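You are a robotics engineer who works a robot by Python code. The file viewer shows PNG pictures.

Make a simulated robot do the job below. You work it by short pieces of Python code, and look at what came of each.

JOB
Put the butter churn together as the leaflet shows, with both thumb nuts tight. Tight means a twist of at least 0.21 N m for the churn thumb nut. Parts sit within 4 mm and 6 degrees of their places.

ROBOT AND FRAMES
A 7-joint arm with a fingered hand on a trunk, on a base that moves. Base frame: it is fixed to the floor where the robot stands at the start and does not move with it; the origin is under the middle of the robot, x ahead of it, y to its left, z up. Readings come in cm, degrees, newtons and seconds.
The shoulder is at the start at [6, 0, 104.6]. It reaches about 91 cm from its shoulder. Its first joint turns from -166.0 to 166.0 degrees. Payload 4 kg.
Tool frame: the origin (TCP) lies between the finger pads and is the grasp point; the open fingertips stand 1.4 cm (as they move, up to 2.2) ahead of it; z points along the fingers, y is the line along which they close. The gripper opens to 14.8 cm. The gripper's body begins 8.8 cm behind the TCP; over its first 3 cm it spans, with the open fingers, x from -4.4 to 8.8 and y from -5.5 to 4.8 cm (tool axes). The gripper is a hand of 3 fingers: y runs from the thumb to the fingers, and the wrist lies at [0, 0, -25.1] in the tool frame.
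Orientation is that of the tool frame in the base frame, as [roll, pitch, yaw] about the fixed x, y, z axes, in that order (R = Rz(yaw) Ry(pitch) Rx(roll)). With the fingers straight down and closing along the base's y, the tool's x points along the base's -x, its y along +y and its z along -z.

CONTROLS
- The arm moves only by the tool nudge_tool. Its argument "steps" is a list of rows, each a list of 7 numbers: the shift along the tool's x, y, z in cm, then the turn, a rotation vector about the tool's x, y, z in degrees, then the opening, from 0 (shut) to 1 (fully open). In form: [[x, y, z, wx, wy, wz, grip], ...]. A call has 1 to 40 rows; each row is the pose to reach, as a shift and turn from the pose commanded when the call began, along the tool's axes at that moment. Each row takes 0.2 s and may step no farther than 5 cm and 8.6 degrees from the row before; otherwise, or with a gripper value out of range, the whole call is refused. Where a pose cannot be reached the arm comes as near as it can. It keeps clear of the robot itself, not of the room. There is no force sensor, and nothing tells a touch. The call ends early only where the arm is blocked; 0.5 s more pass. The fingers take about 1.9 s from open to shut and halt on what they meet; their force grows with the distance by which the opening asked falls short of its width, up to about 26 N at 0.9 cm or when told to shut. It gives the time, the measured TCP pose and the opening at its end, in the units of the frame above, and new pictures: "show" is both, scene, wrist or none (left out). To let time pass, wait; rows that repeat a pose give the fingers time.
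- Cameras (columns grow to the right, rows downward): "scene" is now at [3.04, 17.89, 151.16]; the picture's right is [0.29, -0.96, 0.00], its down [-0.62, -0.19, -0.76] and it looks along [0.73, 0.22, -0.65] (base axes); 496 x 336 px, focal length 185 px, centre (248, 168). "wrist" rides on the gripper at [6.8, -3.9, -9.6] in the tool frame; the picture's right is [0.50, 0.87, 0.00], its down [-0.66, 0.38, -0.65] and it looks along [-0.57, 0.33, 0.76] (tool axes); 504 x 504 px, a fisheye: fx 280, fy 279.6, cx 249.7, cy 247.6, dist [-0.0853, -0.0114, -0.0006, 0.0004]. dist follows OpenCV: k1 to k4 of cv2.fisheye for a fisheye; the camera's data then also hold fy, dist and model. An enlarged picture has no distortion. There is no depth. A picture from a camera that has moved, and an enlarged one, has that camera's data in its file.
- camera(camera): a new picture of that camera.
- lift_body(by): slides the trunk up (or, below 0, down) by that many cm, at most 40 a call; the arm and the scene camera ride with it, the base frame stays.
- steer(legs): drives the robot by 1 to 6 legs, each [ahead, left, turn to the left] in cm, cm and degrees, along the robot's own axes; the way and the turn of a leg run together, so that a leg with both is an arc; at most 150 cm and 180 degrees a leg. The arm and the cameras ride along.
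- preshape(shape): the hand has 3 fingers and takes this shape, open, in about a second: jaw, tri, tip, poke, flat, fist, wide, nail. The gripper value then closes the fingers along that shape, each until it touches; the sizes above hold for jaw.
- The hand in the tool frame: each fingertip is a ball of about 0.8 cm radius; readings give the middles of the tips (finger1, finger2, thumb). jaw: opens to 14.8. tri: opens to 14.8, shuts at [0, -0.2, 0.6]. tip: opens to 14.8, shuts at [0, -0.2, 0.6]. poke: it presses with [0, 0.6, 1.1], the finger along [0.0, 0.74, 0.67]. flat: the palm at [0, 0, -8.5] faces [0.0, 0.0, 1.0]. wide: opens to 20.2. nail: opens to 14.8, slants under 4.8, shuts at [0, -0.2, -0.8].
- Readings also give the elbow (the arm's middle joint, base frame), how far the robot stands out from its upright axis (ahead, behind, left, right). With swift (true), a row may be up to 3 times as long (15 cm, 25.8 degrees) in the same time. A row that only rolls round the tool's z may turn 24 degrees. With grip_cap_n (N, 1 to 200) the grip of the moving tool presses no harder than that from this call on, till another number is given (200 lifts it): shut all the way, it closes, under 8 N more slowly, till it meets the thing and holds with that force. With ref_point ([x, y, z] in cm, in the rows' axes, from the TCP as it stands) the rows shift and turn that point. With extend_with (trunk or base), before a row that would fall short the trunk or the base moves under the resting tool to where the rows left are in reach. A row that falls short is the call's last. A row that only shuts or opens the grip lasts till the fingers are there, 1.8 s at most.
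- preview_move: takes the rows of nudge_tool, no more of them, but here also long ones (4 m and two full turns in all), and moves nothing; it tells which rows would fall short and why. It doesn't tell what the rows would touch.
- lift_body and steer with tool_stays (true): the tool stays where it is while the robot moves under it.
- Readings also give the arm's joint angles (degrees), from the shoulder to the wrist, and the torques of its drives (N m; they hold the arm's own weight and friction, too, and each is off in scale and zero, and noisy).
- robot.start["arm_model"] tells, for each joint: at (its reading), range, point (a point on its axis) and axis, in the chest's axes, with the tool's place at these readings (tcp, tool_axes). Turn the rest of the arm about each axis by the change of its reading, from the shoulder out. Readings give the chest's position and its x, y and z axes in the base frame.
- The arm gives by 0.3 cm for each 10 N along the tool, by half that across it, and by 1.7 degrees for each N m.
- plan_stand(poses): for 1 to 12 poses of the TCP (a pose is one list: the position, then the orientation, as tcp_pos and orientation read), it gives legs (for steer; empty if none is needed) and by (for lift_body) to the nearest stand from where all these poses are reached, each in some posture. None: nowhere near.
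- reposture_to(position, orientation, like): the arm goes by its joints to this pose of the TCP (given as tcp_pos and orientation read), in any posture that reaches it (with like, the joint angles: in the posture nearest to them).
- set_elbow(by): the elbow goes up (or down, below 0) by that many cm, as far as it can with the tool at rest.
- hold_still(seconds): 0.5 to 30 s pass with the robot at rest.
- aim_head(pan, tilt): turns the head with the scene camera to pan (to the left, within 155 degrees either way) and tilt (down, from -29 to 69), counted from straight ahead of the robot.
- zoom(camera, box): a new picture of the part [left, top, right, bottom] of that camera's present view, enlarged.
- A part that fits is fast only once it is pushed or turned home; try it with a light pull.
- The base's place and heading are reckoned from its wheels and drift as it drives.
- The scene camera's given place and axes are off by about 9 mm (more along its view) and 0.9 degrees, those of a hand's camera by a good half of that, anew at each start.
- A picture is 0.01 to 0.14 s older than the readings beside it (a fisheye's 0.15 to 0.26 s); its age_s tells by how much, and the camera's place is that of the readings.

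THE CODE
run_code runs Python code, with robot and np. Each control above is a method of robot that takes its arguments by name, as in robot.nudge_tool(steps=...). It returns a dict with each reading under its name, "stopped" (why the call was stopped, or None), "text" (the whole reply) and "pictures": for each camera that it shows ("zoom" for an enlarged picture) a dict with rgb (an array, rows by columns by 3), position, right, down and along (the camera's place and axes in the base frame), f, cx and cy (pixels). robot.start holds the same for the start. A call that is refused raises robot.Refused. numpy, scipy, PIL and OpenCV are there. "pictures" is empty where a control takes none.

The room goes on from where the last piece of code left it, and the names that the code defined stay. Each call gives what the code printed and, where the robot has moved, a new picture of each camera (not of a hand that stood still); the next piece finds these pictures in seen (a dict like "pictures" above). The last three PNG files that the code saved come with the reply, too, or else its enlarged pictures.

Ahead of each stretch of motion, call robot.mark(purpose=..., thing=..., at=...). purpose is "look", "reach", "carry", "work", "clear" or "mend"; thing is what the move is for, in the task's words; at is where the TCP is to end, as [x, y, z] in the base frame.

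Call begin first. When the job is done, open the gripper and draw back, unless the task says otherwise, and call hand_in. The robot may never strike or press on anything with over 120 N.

Request:
begin()

```text
The code runs in /workdir/runs/start0.
clock: 0.0
tcp_pos: [33.74, -10.7, 110.89]
orientation: [180.0, 0.0, -180.0]
width: 14.83
shape: jaw
fingertips: [[7.16, 4.14, 0.57], [-7.08, 4.09, 0.63], [-0.02, -8.26, 0.6]]
joint angles: [-46.2, -20.9, -51.3, 111.5, -16.3, 82.3, -91.0]
joint torques: [0.0, 0.4, 2.16, -5.79, -0.01, 0.02, -0.02]
elbow: [1.23, -9.17, 136.99]
trunk travel left (down, up): [-48.1, 10.9]
robot x, y, heading: [-0.35, 0.01, 0.1]
stands out: [42.0, 28.5, 34.0, 26.1]
chest position: [-0.04, 0.01, 104.57]
chest axes: [[1.0, 0.0, 0.0], [0.0, 1.0, 0.0], [0.0, 0.0, 1.0]]
head pan, tilt: [17.1, 40.2]
at 0 s; pictures: scene, wrist
```

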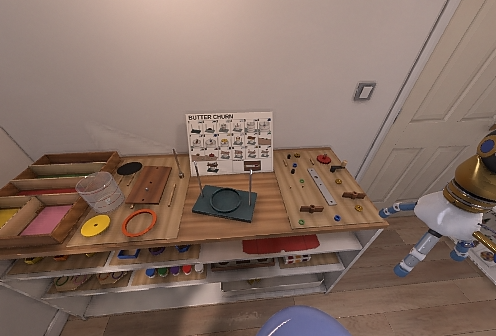

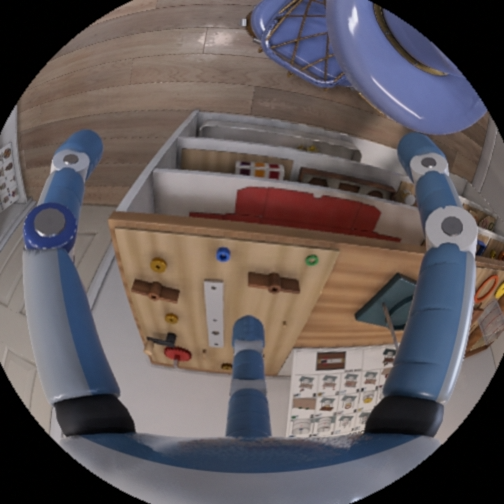

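```python
from PIL import Image
import json
def sv(p,name,scale=1):
    im=Image.fromarray(p['rgb'])
    if scale!=1: im=im.resize((int(im.width*scale),int(im.height*scale)),Image.LANCZOS)
    im.save(name)
r=robot.zoom(camera='scene',box=[180,105,280,180])
p=r['pictures']['zoom']
print({k:(v if k!='rgb' else v.shape) for k,v in p.items()})
sv(p,'a.png',2)
print(r['text'])
print(robot.start.keys())
print(robot.start['arm_model'])
```

```text
{'position': array([  3.04,  17.89, 151.16]), 'right': array([ 0.2943, -0.9557,  0.    ]), 'down': array([-0.6167, -0.19  , -0.764 ]), 'along': array([ 0.7301,  0.2249, -0.6453]), 'f': 830.5, 'cx': 328.6, 'cy': 282.2, 'age_s': 0.022, 'rgb': (336, 496, 3)}
4.48 times; it has an f, cx and cy of its own
dict_keys(['stopped', 'text', 'clock', 'tcp_pos', 'orientation', 'width', 'shape', 'fingertips', 'joint angles', 'joint torques', 'elbow', 'trunk travel left (down, up)', 'robot x, y, heading', 'stands out', 'chest position', 'chest axes', 'head pan, tilt', 'pictures', 'arm_model'])
{'at': [-46.18, -20.87, -51.31, 111.47, -16.3, 82.26, -90.96], 'range': [[-164.0, 164.0], [-84.0, 118.0], [-147.0, 147.0], [2.0, 147.0], [-164.0, 164.0], [-115.0, 115.0], [-172.0, 172.0]], 'point': [[6.0, 0.0, -16.17], [6.0, 0.0, 0.02], [3.51, -2.6, 9.45], [1.23, -9.09, 32.28], [11.94, -10.3, 34.36], [33.73, -10.66, 31.4], [33.73, -10.66, 24.4]], 'axis': [[0.0, 0.0, -1.0], [-0.7215, 0.6924, 0.0], [-0.2467, -0.2571, 0.9344], [0.054, 0.959, 0.2781], [0.9907, -0.0167, -0.1347], [0.0168, 0.9999, 0.0001], [0.0, 0.0001, -1.0]], 'slides': [False, False, False, False, False, False, False], 'tcp': [33.73, -10.66, 6.33], 'tool_axes': [[-1.0, 0.0001, 0.0], [0.0001, 1.0, 0.0001], [0.0, 0.0001, -1.0]]}
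at 0 s; pictures: a.png
```

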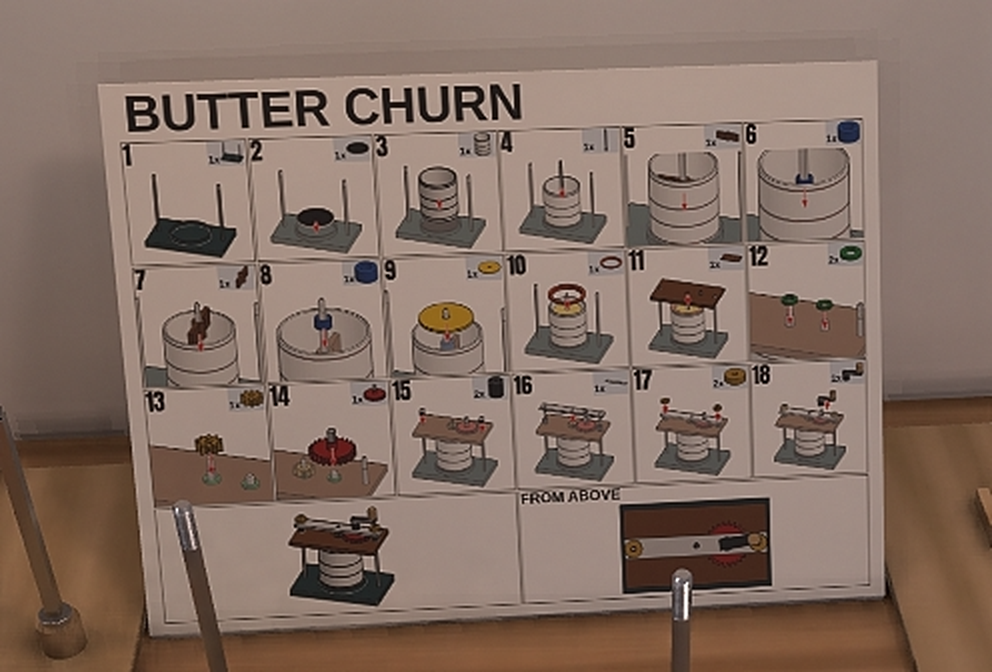

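```python
Z={}
for n,b in dict(a=[65,140,195,250],b=[270,140,390,235],c=[180,160,275,230]).items():
    r=robot.zoom(camera='scene',box=b)
    Z[n]=r['pictures']['zoom']; print(r['text'])
    sv(Z[n],n+'.png',2.5)
```

```text
3.05 times; it has an f, cx and cy of its own
3.54 times; it has an f, cx and cy of its own
4.80 times; it has an f, cx and cy of its own
at 0 s; pictures: a.png, b.png, c.png
```

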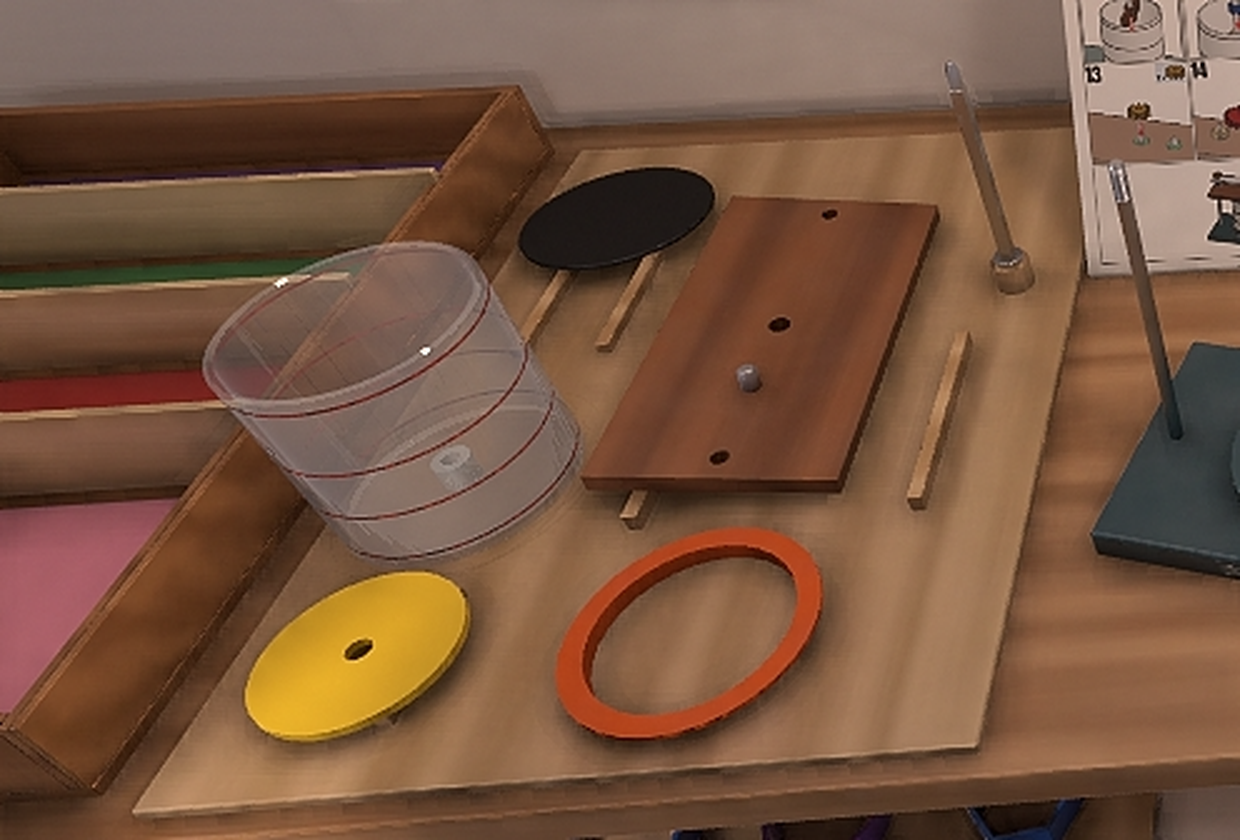

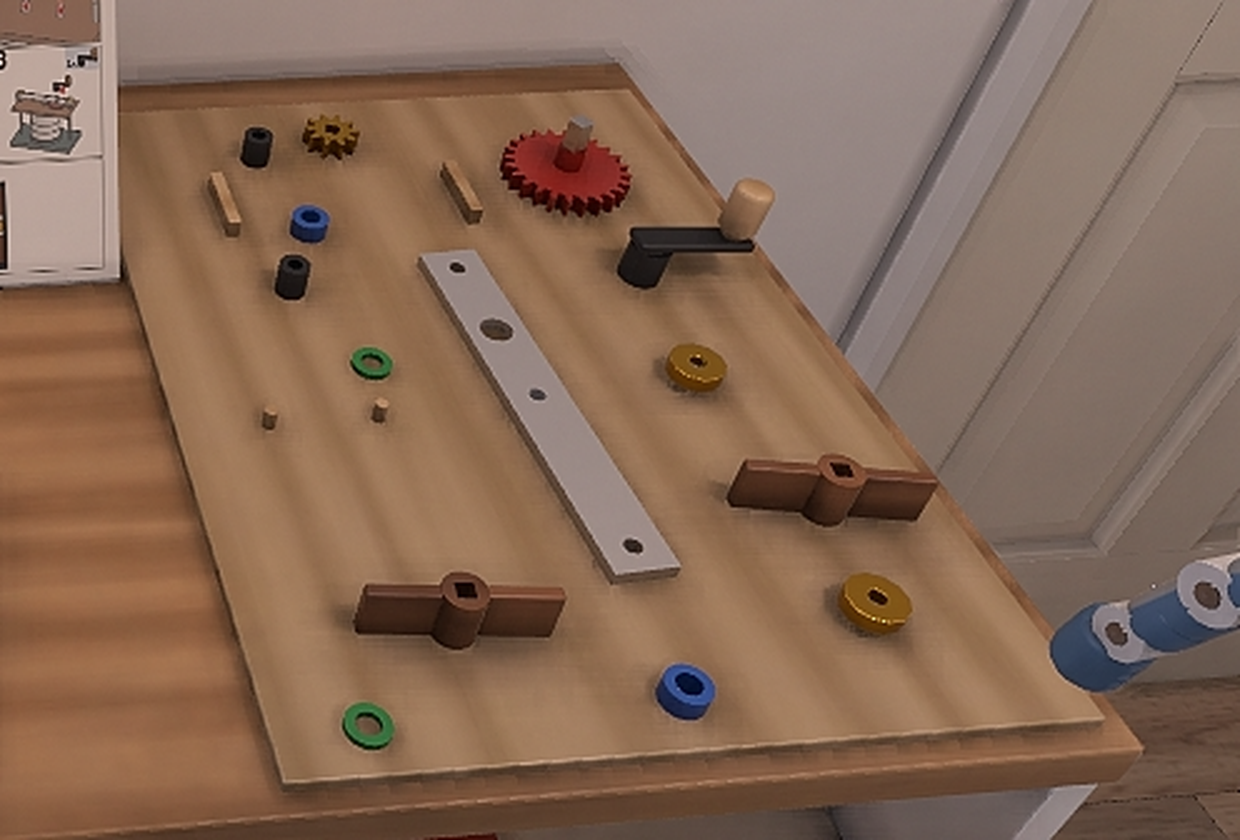

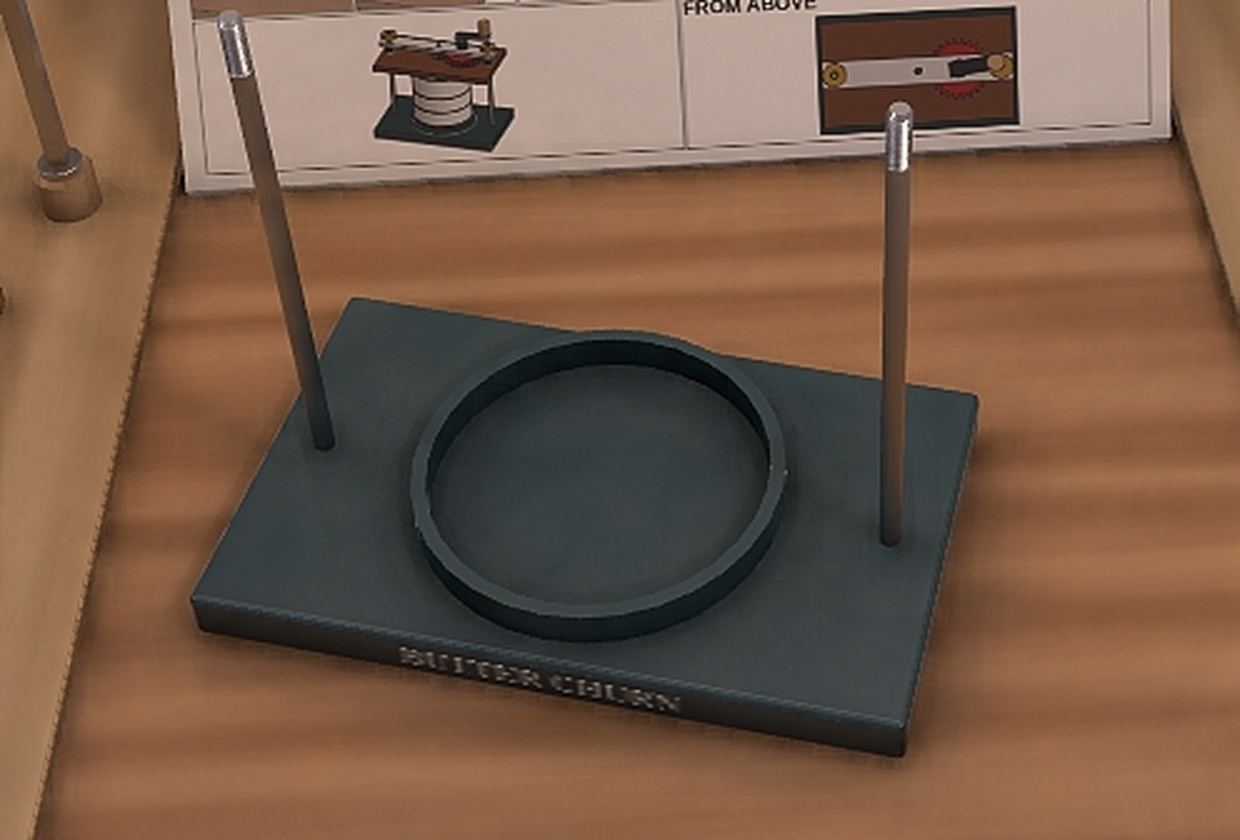

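```python
r=robot.zoom(camera='scene',box=[188,115,270,170]); p=r['pictures']['zoom']; print(r['text'])
L=p['rgb']
r=robot.zoom(camera='scene',box=[192,122,274,177]); p2=r['pictures']['zoom']
r=robot.zoom(camera='scene',box=[188,116,232,146]); p3=r['pictures']['zoom']; print(r['text'])
sv(p3,'a.png',2.5)
r=robot.zoom(camera='scene',box=[229,115,273,145]); p3=r['pictures']['zoom']; print(r['text'])
sv(p3,'b.png',2.5)
Image.fromarray(p2['rgb']).crop((0,130,496,336)).resize((496*3,206*3),Image.LANCZOS).save('c.png')
```

```text
6.05 times; it has an f, cx and cy of its own
11.20 times; it has an f, cx and cy of its own
11.20 times; it has an f, cx and cy of its own
at 0 s; pictures: a.png, b.png, c.png
```

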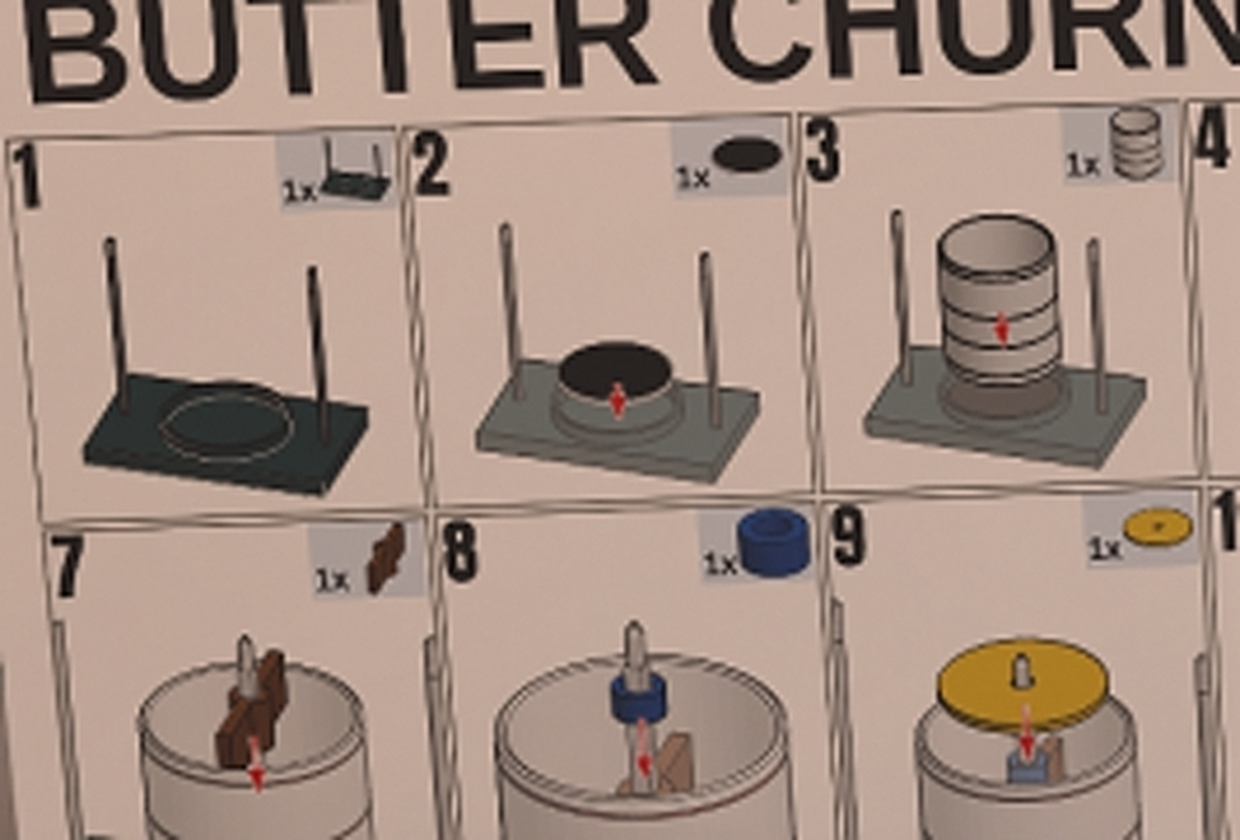

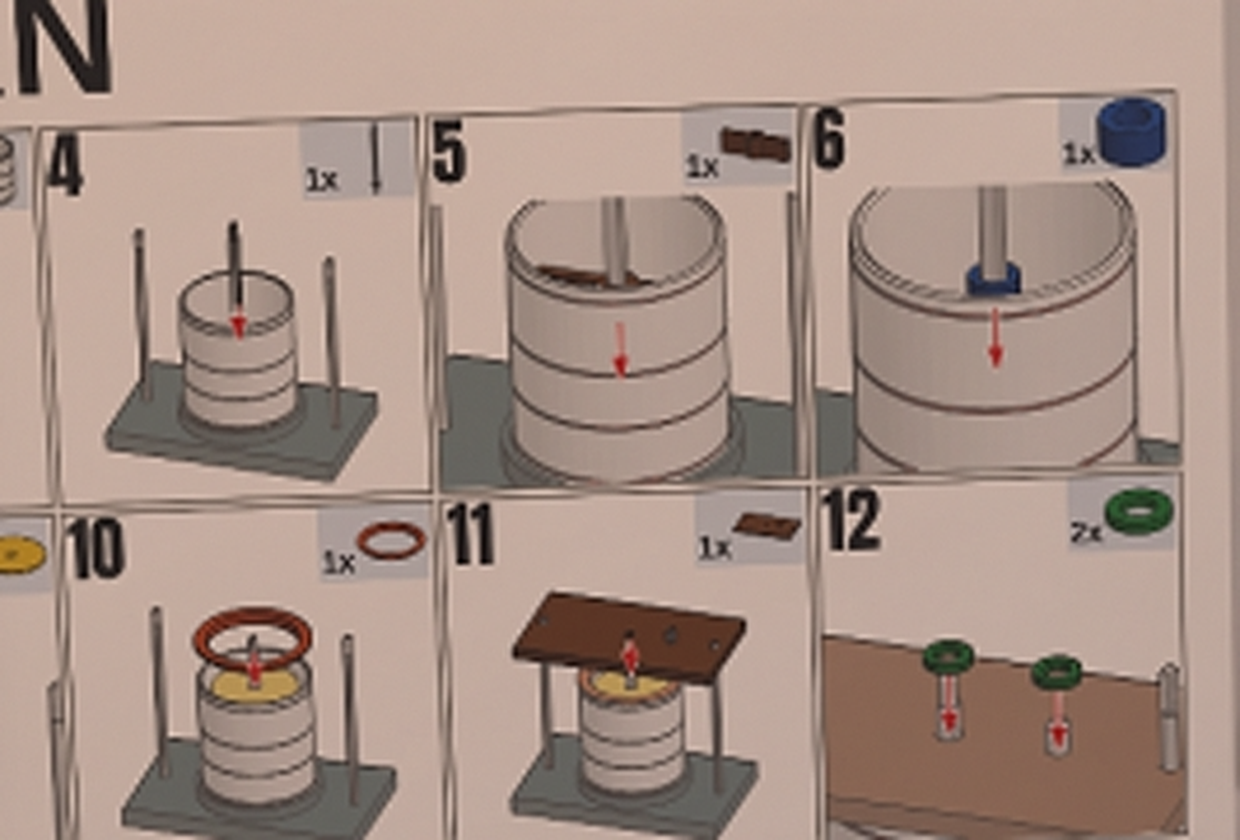

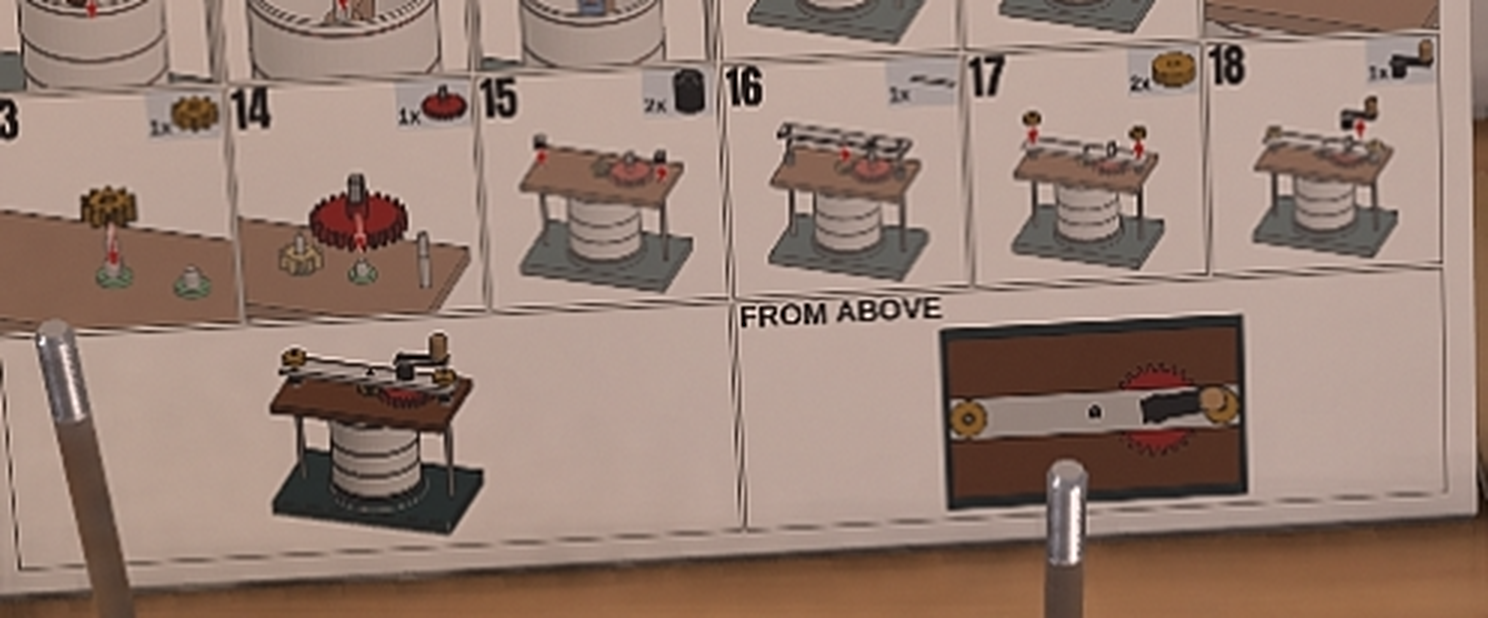

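```python
import cv2, pickle
from scipy.spatial.transform import Rotation as Rot
from scipy.optimize import least_squares
np.set_printoptions(precision=2,suppress=True,linewidth=150)
w=robot.start['pictures']['wrist']; s0=robot.start['pictures']['scene']
print({k:(v if k!='rgb' else v.shape) for k,v in w.items()})
print({k:(v if k!='rgb' else v.shape) for k,v in s0.items()})
r=robot.zoom(camera='wrist',box=[110,200,340,400]); wz=r['pictures']['zoom']
print(r['text'],{k:(v if k!='rgb' else v.shape) for k,v in wz.items()})
sv(wz,'a.png',2)
sv(w,'b.png',2)
print(r.keys())
print(robot.start['tcp_pos'],robot.start['orientation'])
```

```text
{'position': array([ 27.02, -14.65, 120.34]), 'right': array([-0.5 ,  0.87, -0.  ]), 'down': array([0.66, 0.38, 0.65]), 'along': array([ 0.57,  0.33, -0.76]), 'f': 280.0, 'cx': 249.7, 'cy': 247.6, 'fy': 279.6, 'dist': array([-0.09, -0.01, -0.  ,  0.  ]), 'model': 'fisheye', 'age_s': 0.168, 'rgb': (504, 504, 3)}
{'position': array([  3.04,  17.89, 151.16]), 'right': array([ 0.29, -0.96,  0.  ]), 'down': array([-0.62, -0.19, -0.76]), 'along': array([ 0.73,  0.22, -0.65]), 'f': 185.4, 'cx': 248.0, 'cy': 168.0, 'age_s': 0.022, 'rgb': (336, 496, 3)}
1.69 times; it has an f, cx and cy of its own {'position': array([ 27.02, -14.65, 120.34]), 'right': array([-0.5 ,  0.87, -0.  ]), 'down': array([0.66, 0.38, 0.65]), 'along': array([ 0.57,  0.33, -0.76]), 'f': 472.3, 'cx': 317.5, 'cy': 124.2, 'age_s': 0.168, 'rgb': (504, 504, 3)}
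dict_keys(['stopped', 'text', '1.69 times; it has an f, cx and cy of its own', 'pictures'])
[33.74, -10.7, 110.89] [180.0, 0.0, -180.0]
at 0 s; pictures: a.png, b.png
```

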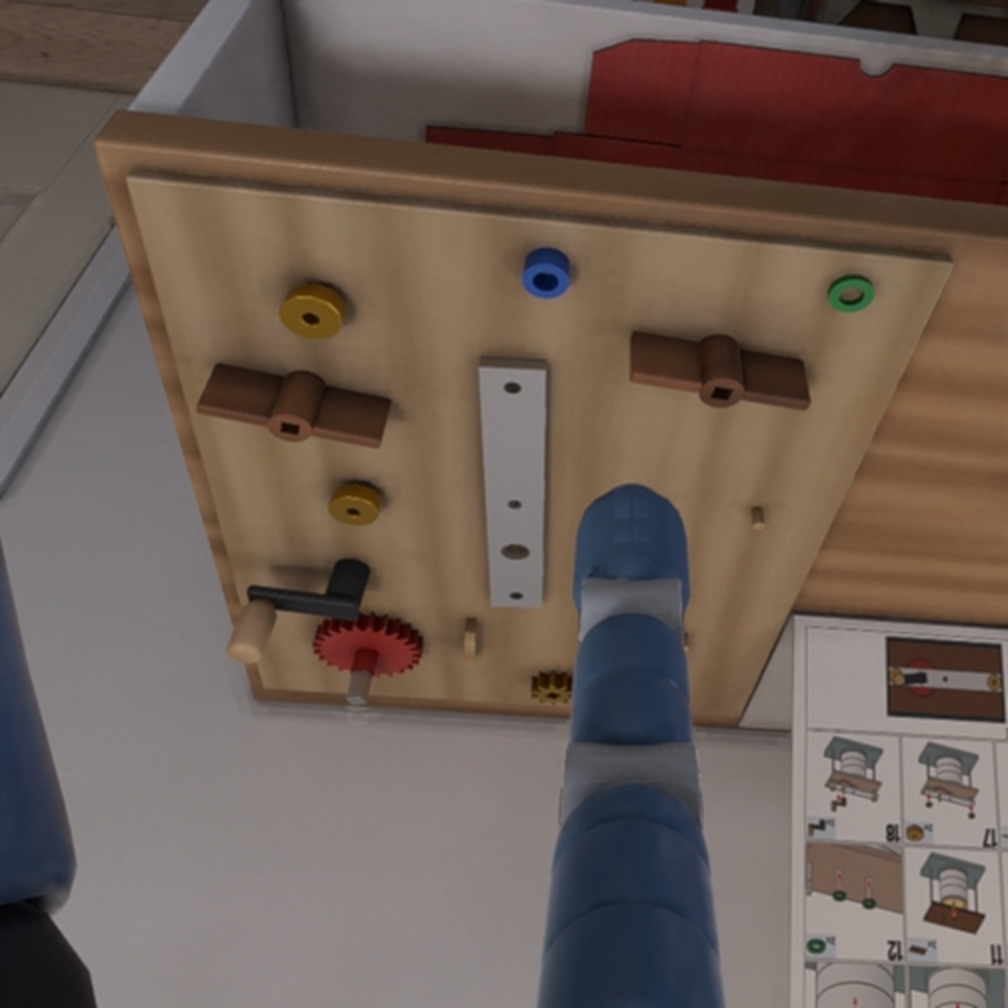

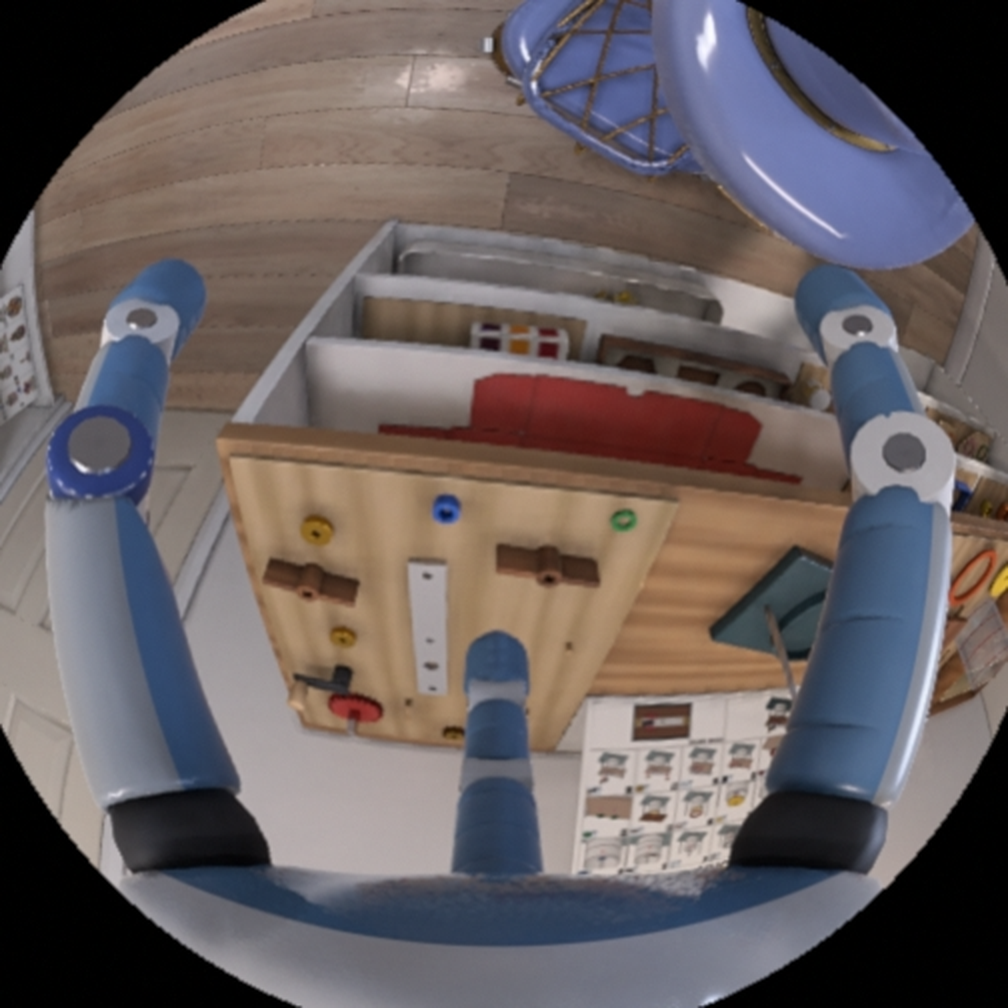

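```python
def ray(p,u,v):
    if p.get('model')=='fisheye':
        K=np.array([[p['f'],0,p['cx']],[0,p['fy'],p['cy']],[0,0,1]])
        xd=(u-p['cx'])/p['f']; yd=(v-p['cy'])/p['fy']; td=np.hypot(xd,yd); k=np.array(p['dist'],float)
        t=td
        for i in range(20):
            f=t*(1+k[0]*t**2+k[1]*t**4+k[2]*t**6+k[3]*t**8)-td
            df=1+3*k[0]*t**2+5*k[1]*t**4+7*k[2]*t**6+9*k[3]*t**8
            t-=f/df
        c=np.array([np.sin(t)*xd/max(td,1e-9),np.sin(t)*yd/max(td,1e-9),np.cos(t)])
    else:
        c=np.array([(u-p['cx'])/p['f'],(v-p['cy'])/p['f'],1.0]); c/=np.linalg.norm(c)
    d=c[0]*np.array(p['right'])+c[1]*np.array(p['down'])+c[2]*np.array(p['along'])
    return np.array(p['position'],float),d/np.linalg.norm(d)
def proj(p,X):
    X=np.atleast_2d(np.array(X,float))-np.array(p['position'])
    c=np.stack([X@p['right'],X@p['down'],X@p['along']],1)
    if p.get('model')=='fisheye':
        k=p['dist']; r=np.hypot(c[:,0],c[:,1]); t=np.arctan2(r,c[:,2])
        td=t*(1+k[0]*t**2+k[1]*t**4+k[2]*t**6+k[3]*t**8)
        return np.stack([p['cx']+p['f']*td*c[:,0]/np.maximum(r,1e-9),p['cy']+p['fy']*td*c[:,1]/np.maximum(r,1e-9)],1)
    return np.stack([p['cx']+p['f']*c[:,0]/c[:,2],p['cy']+p['f']*c[:,1]/c[:,2]],1)
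def tri(rays):
    A=np.zeros((3,3));b=np.zeros(3)
    for o,d in rays:
        M=np.eye(3)-np.outer(d,d);A+=M;b+=M@o
    X=np.linalg.solve(A,b)
    return X,[float(np.linalg.norm(np.cross(X-o,d))) for o,d in rays]
def onz(p,u,v,z):
    o,d=ray(p,u,v); return o+d*(z-o[2])/d[2]
def U(x,s): return (x+0.5)/s-0.5
pairs={'trayFR':((1104,717),(129,178)),'trayFL':((285,783),(952,260)),'tabFR':((1143,748),(97,145)),'nut1':((877,597),(311,318)),'nut2':((698,361),(353,511)),'blue1':((687,683),(546,280)),'green1':((368,722),(851,295)),
'pad1':((464,590),(722,393)),'pad2':((841,470),(290,428)),'br1':((633,546),(512,387)),'br2':((537,395),(514,504)),'br3':((497,329),(515,551)),'br4':((457,268),(516,596)),'geartop':((580,122),(356,700)),'pin':((331,130),(551,693)),'leafBR':((120,281),(794,616))}
for k,(a,b) in pairs.items():
    X,e=tri([ray(Z['b'],U(a[0],2.5),U(a[1],2.5)),ray(wz,U(b[0],2),U(b[1],2))])
    print(k,X,np.round(e,2))
```

```text
trayFR [ 60.02 -21.68  86.86] [0.29 0.29]
trayFL [45.6  13.26 86.86] [0.4 0.4]
tabFR [ 59.28 -23.33  86.34] [0.23 0.23]
nut1 [ 63.03 -12.16  88.21] [0.29 0.29]
nut2 [77.75 -5.06 88.11] [0.29 0.29]
blue1 [55.3  -3.36 88.08] [0.34 0.34]
green1 [49.45 10.14 87.38] [0.38 0.38]
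pad1 [56.1   6.85 89.97] [0.34 0.34]
pad2 [ 69.62 -10.8   89.76] [0.27 0.27]
br1 [63.37 -1.39 87.67] [0.32 0.32]
br2 [72.95  3.23 87.62] [0.29 0.29]
br3 [77.65  5.47 87.64] [0.34 0.34]
br4 [82.48  7.86 87.67] [0.28 0.28]
geartop [94.71  1.74 91.21] [0.23 0.23]
pin [94.22 16.37 87.71] [0.3 0.3]
leafBR [76.55 26.72 86.77] [0.26 0.26]
at 0 s; pictures: none, as the robot has not moved
```

```python
def PZ(n,u,v,z,s=2.5): return onz(Z[n],U(u,s),U(v,s),z)
for k,(n,u,v,z) in dict(ltFL=('a',135,815,86.8),ltFR=('a',978,747,86.8),ltBL=('a',580,152,86.8),ltBR=('a',1070,128,86.8),pad=('a',617,217,87.8),jarb=('a',462,480,87),jart=('a',347,323,97),yel=('a',358,650,88),ring=('a',690,628,87.6),
 lid1=('a',720,457,88.5),lidstud=('a',748,383,88.5),lidc=('a',779,324,88.5),lid2=('a',829,214,88.5),lidA=('a',583,480,88.5),lidB=('a',840,481,88.5),lidC=('a',939,205,88.5),lidD=('a',734,197,88.5),shaft=('a',1014,283,86.8),
 bFL=('c',193,598,88),bFR=('c',904,722,88),bBR=('c',977,396,88),bBL=('c',353,298,88),pL=('c',325,445,88),pR=('c',890,542,88),tabF1=('a',300,835,86.3),tabF2=('a',1240,755,86.3),tabBR=('b',620,65,86.3),leafBL=('c',186,194,86.3),leafBR=('c',1171,139,86.3)).items():
    print(k,PZ(n,u,v,z))
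# heights
def height(n,uv_top,XY,s=2.5):
    o,d=ray(Z[n],U(uv_top[0],s),U(uv_top[1],s))
    t=((np.array(XY[:2])-o[:2])@d[:2])/(d[:2]@d[:2]); return o+t*d
print(height('c',(229,15),PZ('c',325,445,88)),height('c',(900,105),PZ('c',890,542,88)),height('a',(950,63),PZ('a',1014,283,86.8)))
```

```text
ltFL [15.01 89.62 86.8 ]
ltFR [29.62 53.81 86.8 ]
ltBL [ 62.14 109.34  86.8 ]
ltBR [75.49 76.1  86.8 ]
pad [56.04 99.74 87.8 ]
jarb [35.11 91.49 87.  ]
jart [36.79 95.1  97.  ]
yel [24.46 86.2  88.  ]
ring [30.64 71.38 87.6 ]
lid1 [40.   77.11 88.5 ]
lidstud [45.24 79.56 88.5 ]
lidc [50.01 81.19 88.5 ]
lid2 [60.   85.17 88.5 ]
lidA [36.36 83.28 88.5 ]
lidB [40.54 69.45 88.5 ]
lidC [63.05 78.53 88.5 ]
lidD [59.6  92.69 88.5 ]
shaft [59.14 70.57 86.8 ]
bFL [41.83 54.32 88.  ]
bFR [44.29 29.31 88.  ]
bBR [58.91 30.72 88.  ]
bBL [56.64 55.77 88.  ]
pL [49.44 53.22 88.  ]
pR [51.29 31.89 88.  ]
tabF1 [16.66 81.84 86.3 ]
tabF2 [33.23 41.6  86.3 ]
tabBR [110.67  -2.51  86.3 ]
leafBL [61.63 66.54 86.3 ]
leafBR [77.61 26.79 86.3 ]
[ 49.54  53.08 108.22] [ 51.33  31.73 108.42] [ 59.34  70.36 104.31]
at 0 s; pictures: none, as the robot has not moved
```

```python
nT=np.array([0.927,0.376]); tT=np.array([-0.376,0.927])
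def down(x,y,z,yaw): return [x,y,z,180,0,yaw]
sets={'left':[down(56,99.7,88.5,-158),down(35,91.5,96,-158),down(59,70.5,102,-158),down(50.4,42.5,91,-175),down(50.4,42.5,122,-175)],
'right':[down(94.2,16.4,88,-158),down(94.7,1.7,90,-158),down(63,-12,88,-158),down(50.4,42.5,122,-175),down(49.4,53.2,108,-175)],
'right1':[down(69.6,-10.8,89,-158),down(56,7,89,-158),down(86,15,88,-158),down(50.4,42.5,115,-175)],
'pin':[down(94.2,16.4,88,-158)]}
for k,v in sets.items():
    r=robot.plan_stand(poses=v); print(k,r['text'])
r=robot.zoom(camera='wrist',box=[230,0,504,160]); sv(r['pictures']['zoom'],'a.png',2); wb=r['pictures']['zoom']
```

```text
left legs: [[0.0, 60.0, 0.0], [0.0, 0.0, 15.0]]
by: 10.0
right legs: None
by: None
right1 legs: [[22.5, 0.0, 0.0]]
by: 10.0
pin legs: [[82.5, -45.0, 0.0], [0.0, 0.0, 30.0]]
by: 10.0
at 0 s; pictures: scene, wrist, a.png
```

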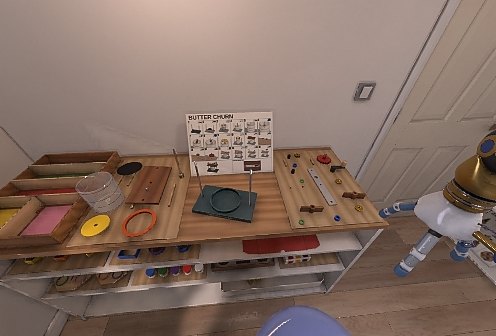

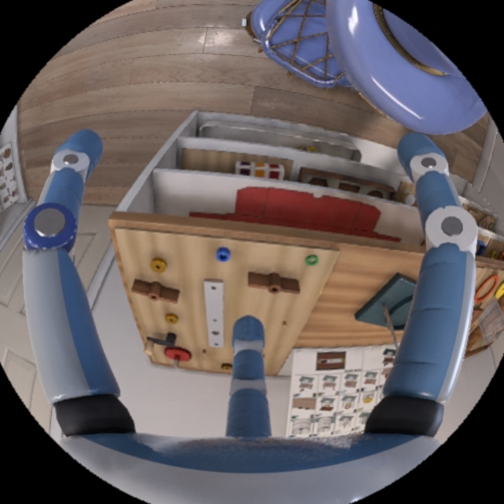

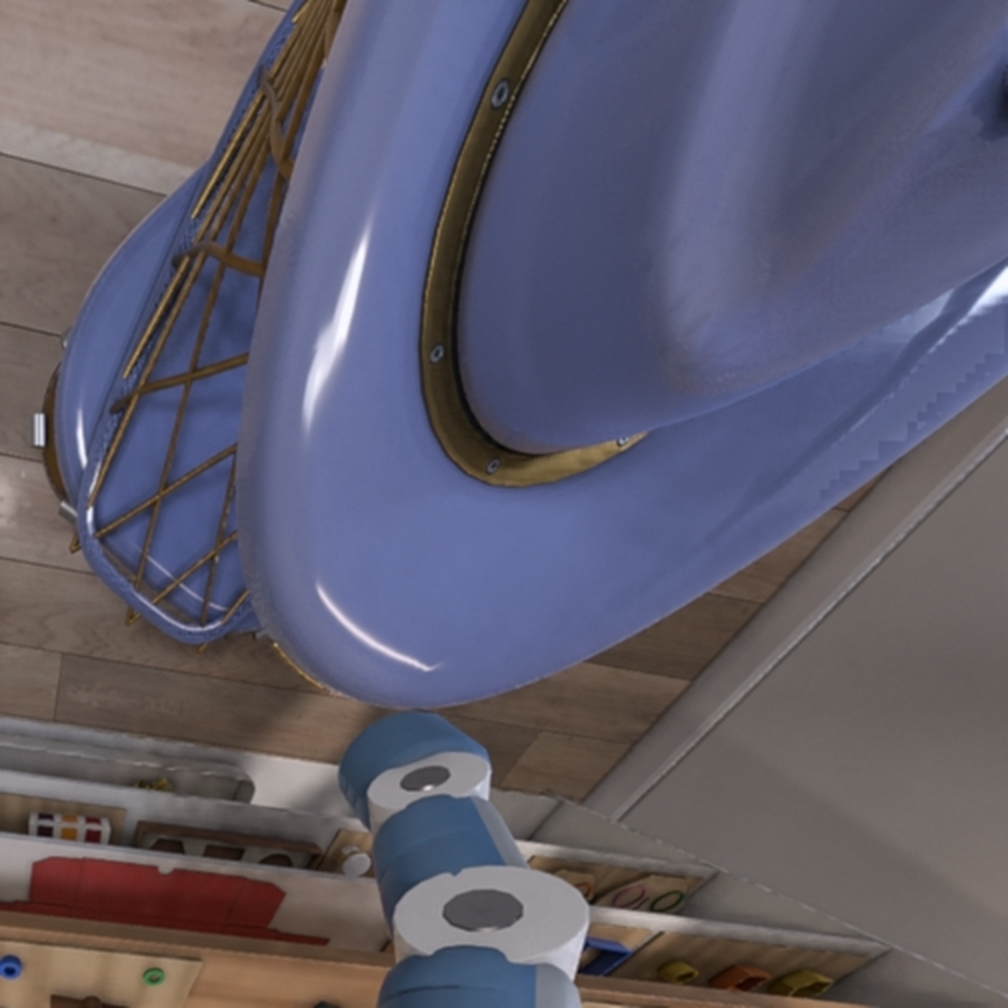

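```python
S0={}
for n,b in dict(l1=[70,155,153,211],l2=[72,192,155,248],l3=[112,140,195,196],l4=[110,188,193,244],c=[183,168,266,224],r1=[272,143,355,199],r2=[285,178,368,234],leaf=[180,108,280,180]).items():
    S0[n]=robot.zoom(camera='scene',box=b)['pictures']['zoom']
def arc_leg(dx,dy,th):
    t=np.radians(th)
    if abs(t)<1e-6: return [float(dx),float(dy),0.]
    V=np.array([[np.sin(t),-(1-np.cos(t))],[1-np.cos(t),np.sin(t)]])/t
    a=np.linalg.solve(V,[dx,dy]); return [float(a[0]),float(a[1]),float(th)]
goal=10*nT+52*tT
leg=arc_leg(goal[0],goal[1],22); print(goal,leg)
robot.mark(purpose='reach',thing='black pad',at=[56,99.7,100])
r=robot.lift_body(by=10); print(r['text'])
r=robot.steer(legs=[leg]); print(r['text'])
```

```text
[-10.28  51.96] [-0.1789895940229365, 53.297985989481674, 22.0]
clock: 1.8
tcp_pos: [33.73, -10.59, 120.92]
orientation: [180.0, 0.0, -180.0]
width: 14.83
shape: jaw
fingertips: [[7.16, 4.14, 0.57], [-7.08, 4.09, 0.63], [-0.02, -8.26, 0.6]]
joint angles: [-46.2, -20.9, -51.3, 111.6, -16.3, 82.2, -90.9]
joint torques: [0.17, 0.09, 2.41, -6.09, -0.02, 0.1, 0.03]
elbow: [1.44, -9.48, 146.8]
trunk travel left (down, up): [-58.1, 0.9]
robot x, y, heading: [-0.35, 0.01, 0.1]
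stands out: [42.0, 28.5, 34.0, 26.1]
chest position: [0.1, 0.01, 114.71]
chest axes: [[1.0, 0.0, 0.0], [0.0, 1.0, 0.0], [0.0, 0.0, 1.0]]
head pan, tilt: [17.1, 40.2]
clock: 5.7
tcp_pos: [25.49, 53.84, 120.94]
orientation: [179.9, 0.0, -158.9]
width: 14.83
shape: jaw
fingertips: [[7.16, 4.14, 0.57], [-7.08, 4.09, 0.63], [-0.02, -8.26, 0.6]]
joint angles: [-46.2, -20.9, -51.3, 111.5, -16.4, 82.2, -90.9]
joint torques: [-0.1, 0.25, 2.04, -5.82, 0.02, 0.03, -0.02]
elbow: [-5.45, 43.85, 146.69]
trunk travel left (down, up): [-58.1, 0.9]
robot x, y, heading: [-9.94, 51.97, 21.0]
stands out: [42.0, 29.8, 33.9, 28.3]
chest position: [-9.81, 51.57, 114.63]
chest axes: [[0.9331, 0.3595, 0.0], [-0.3595, 0.9331, 0.0001], [0.0, -0.0001, 1.0]]
head pan, tilt: [17.1, 40.2]
at 6 s; pictures: scene, wrist, 022_zoom.png, 023_zoom.png, 024_zoom.png
```

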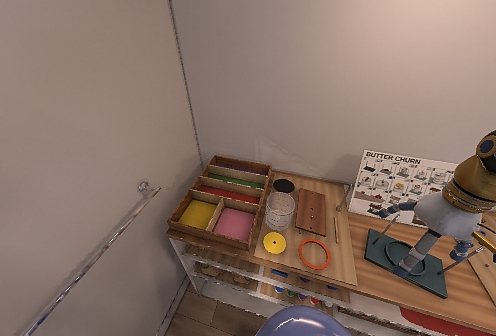

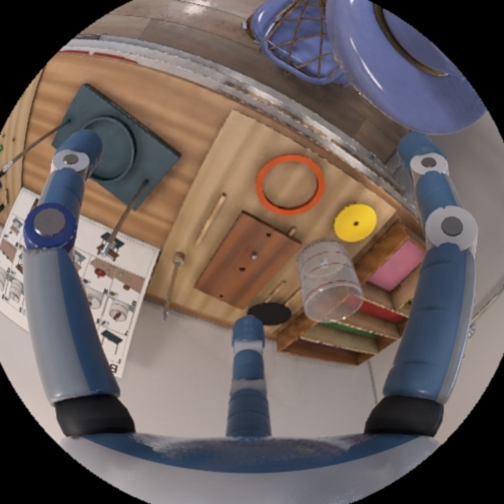

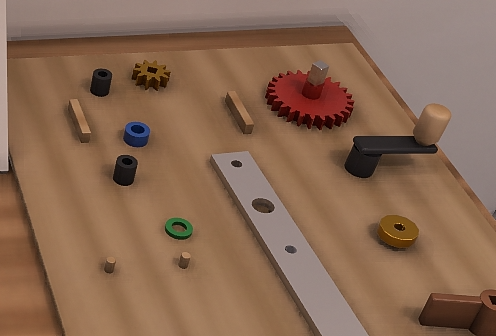

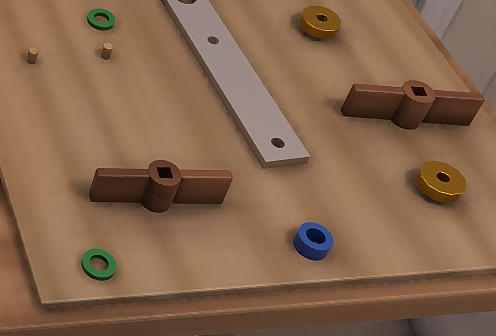

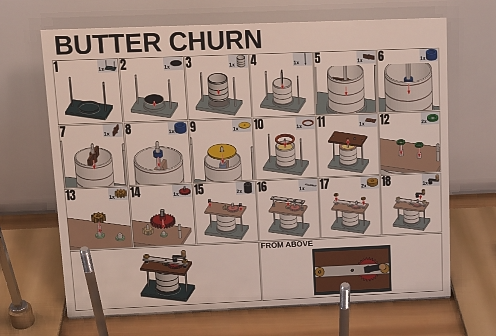

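```python
last=r
def zoom(cam,box):
    return robot.zoom(camera=cam,box=[float(x) for x in box])['pictures']['zoom']
A1={}
A1['wl']=zoom('wrist',[160,100,390,330]); sv(A1['wl'],'a.png',2.5)
A1['wc']=zoom('wrist',[0,70,200,270]); sv(A1['wc'],'b.png',2)
A1['sl']=zoom('scene',[235,170,405,290]); sv(A1['sl'],'c.png',2.5)
A1['w']=seen['wrist']; A1['s']=seen['scene']
print(A1['wl']['position'],A1['sl']['position'])
```

```text
[ 20.57  47.76 130.41] [-13.41  69.46 161.18]
at 6 s; pictures: a.png, b.png, c.png
```

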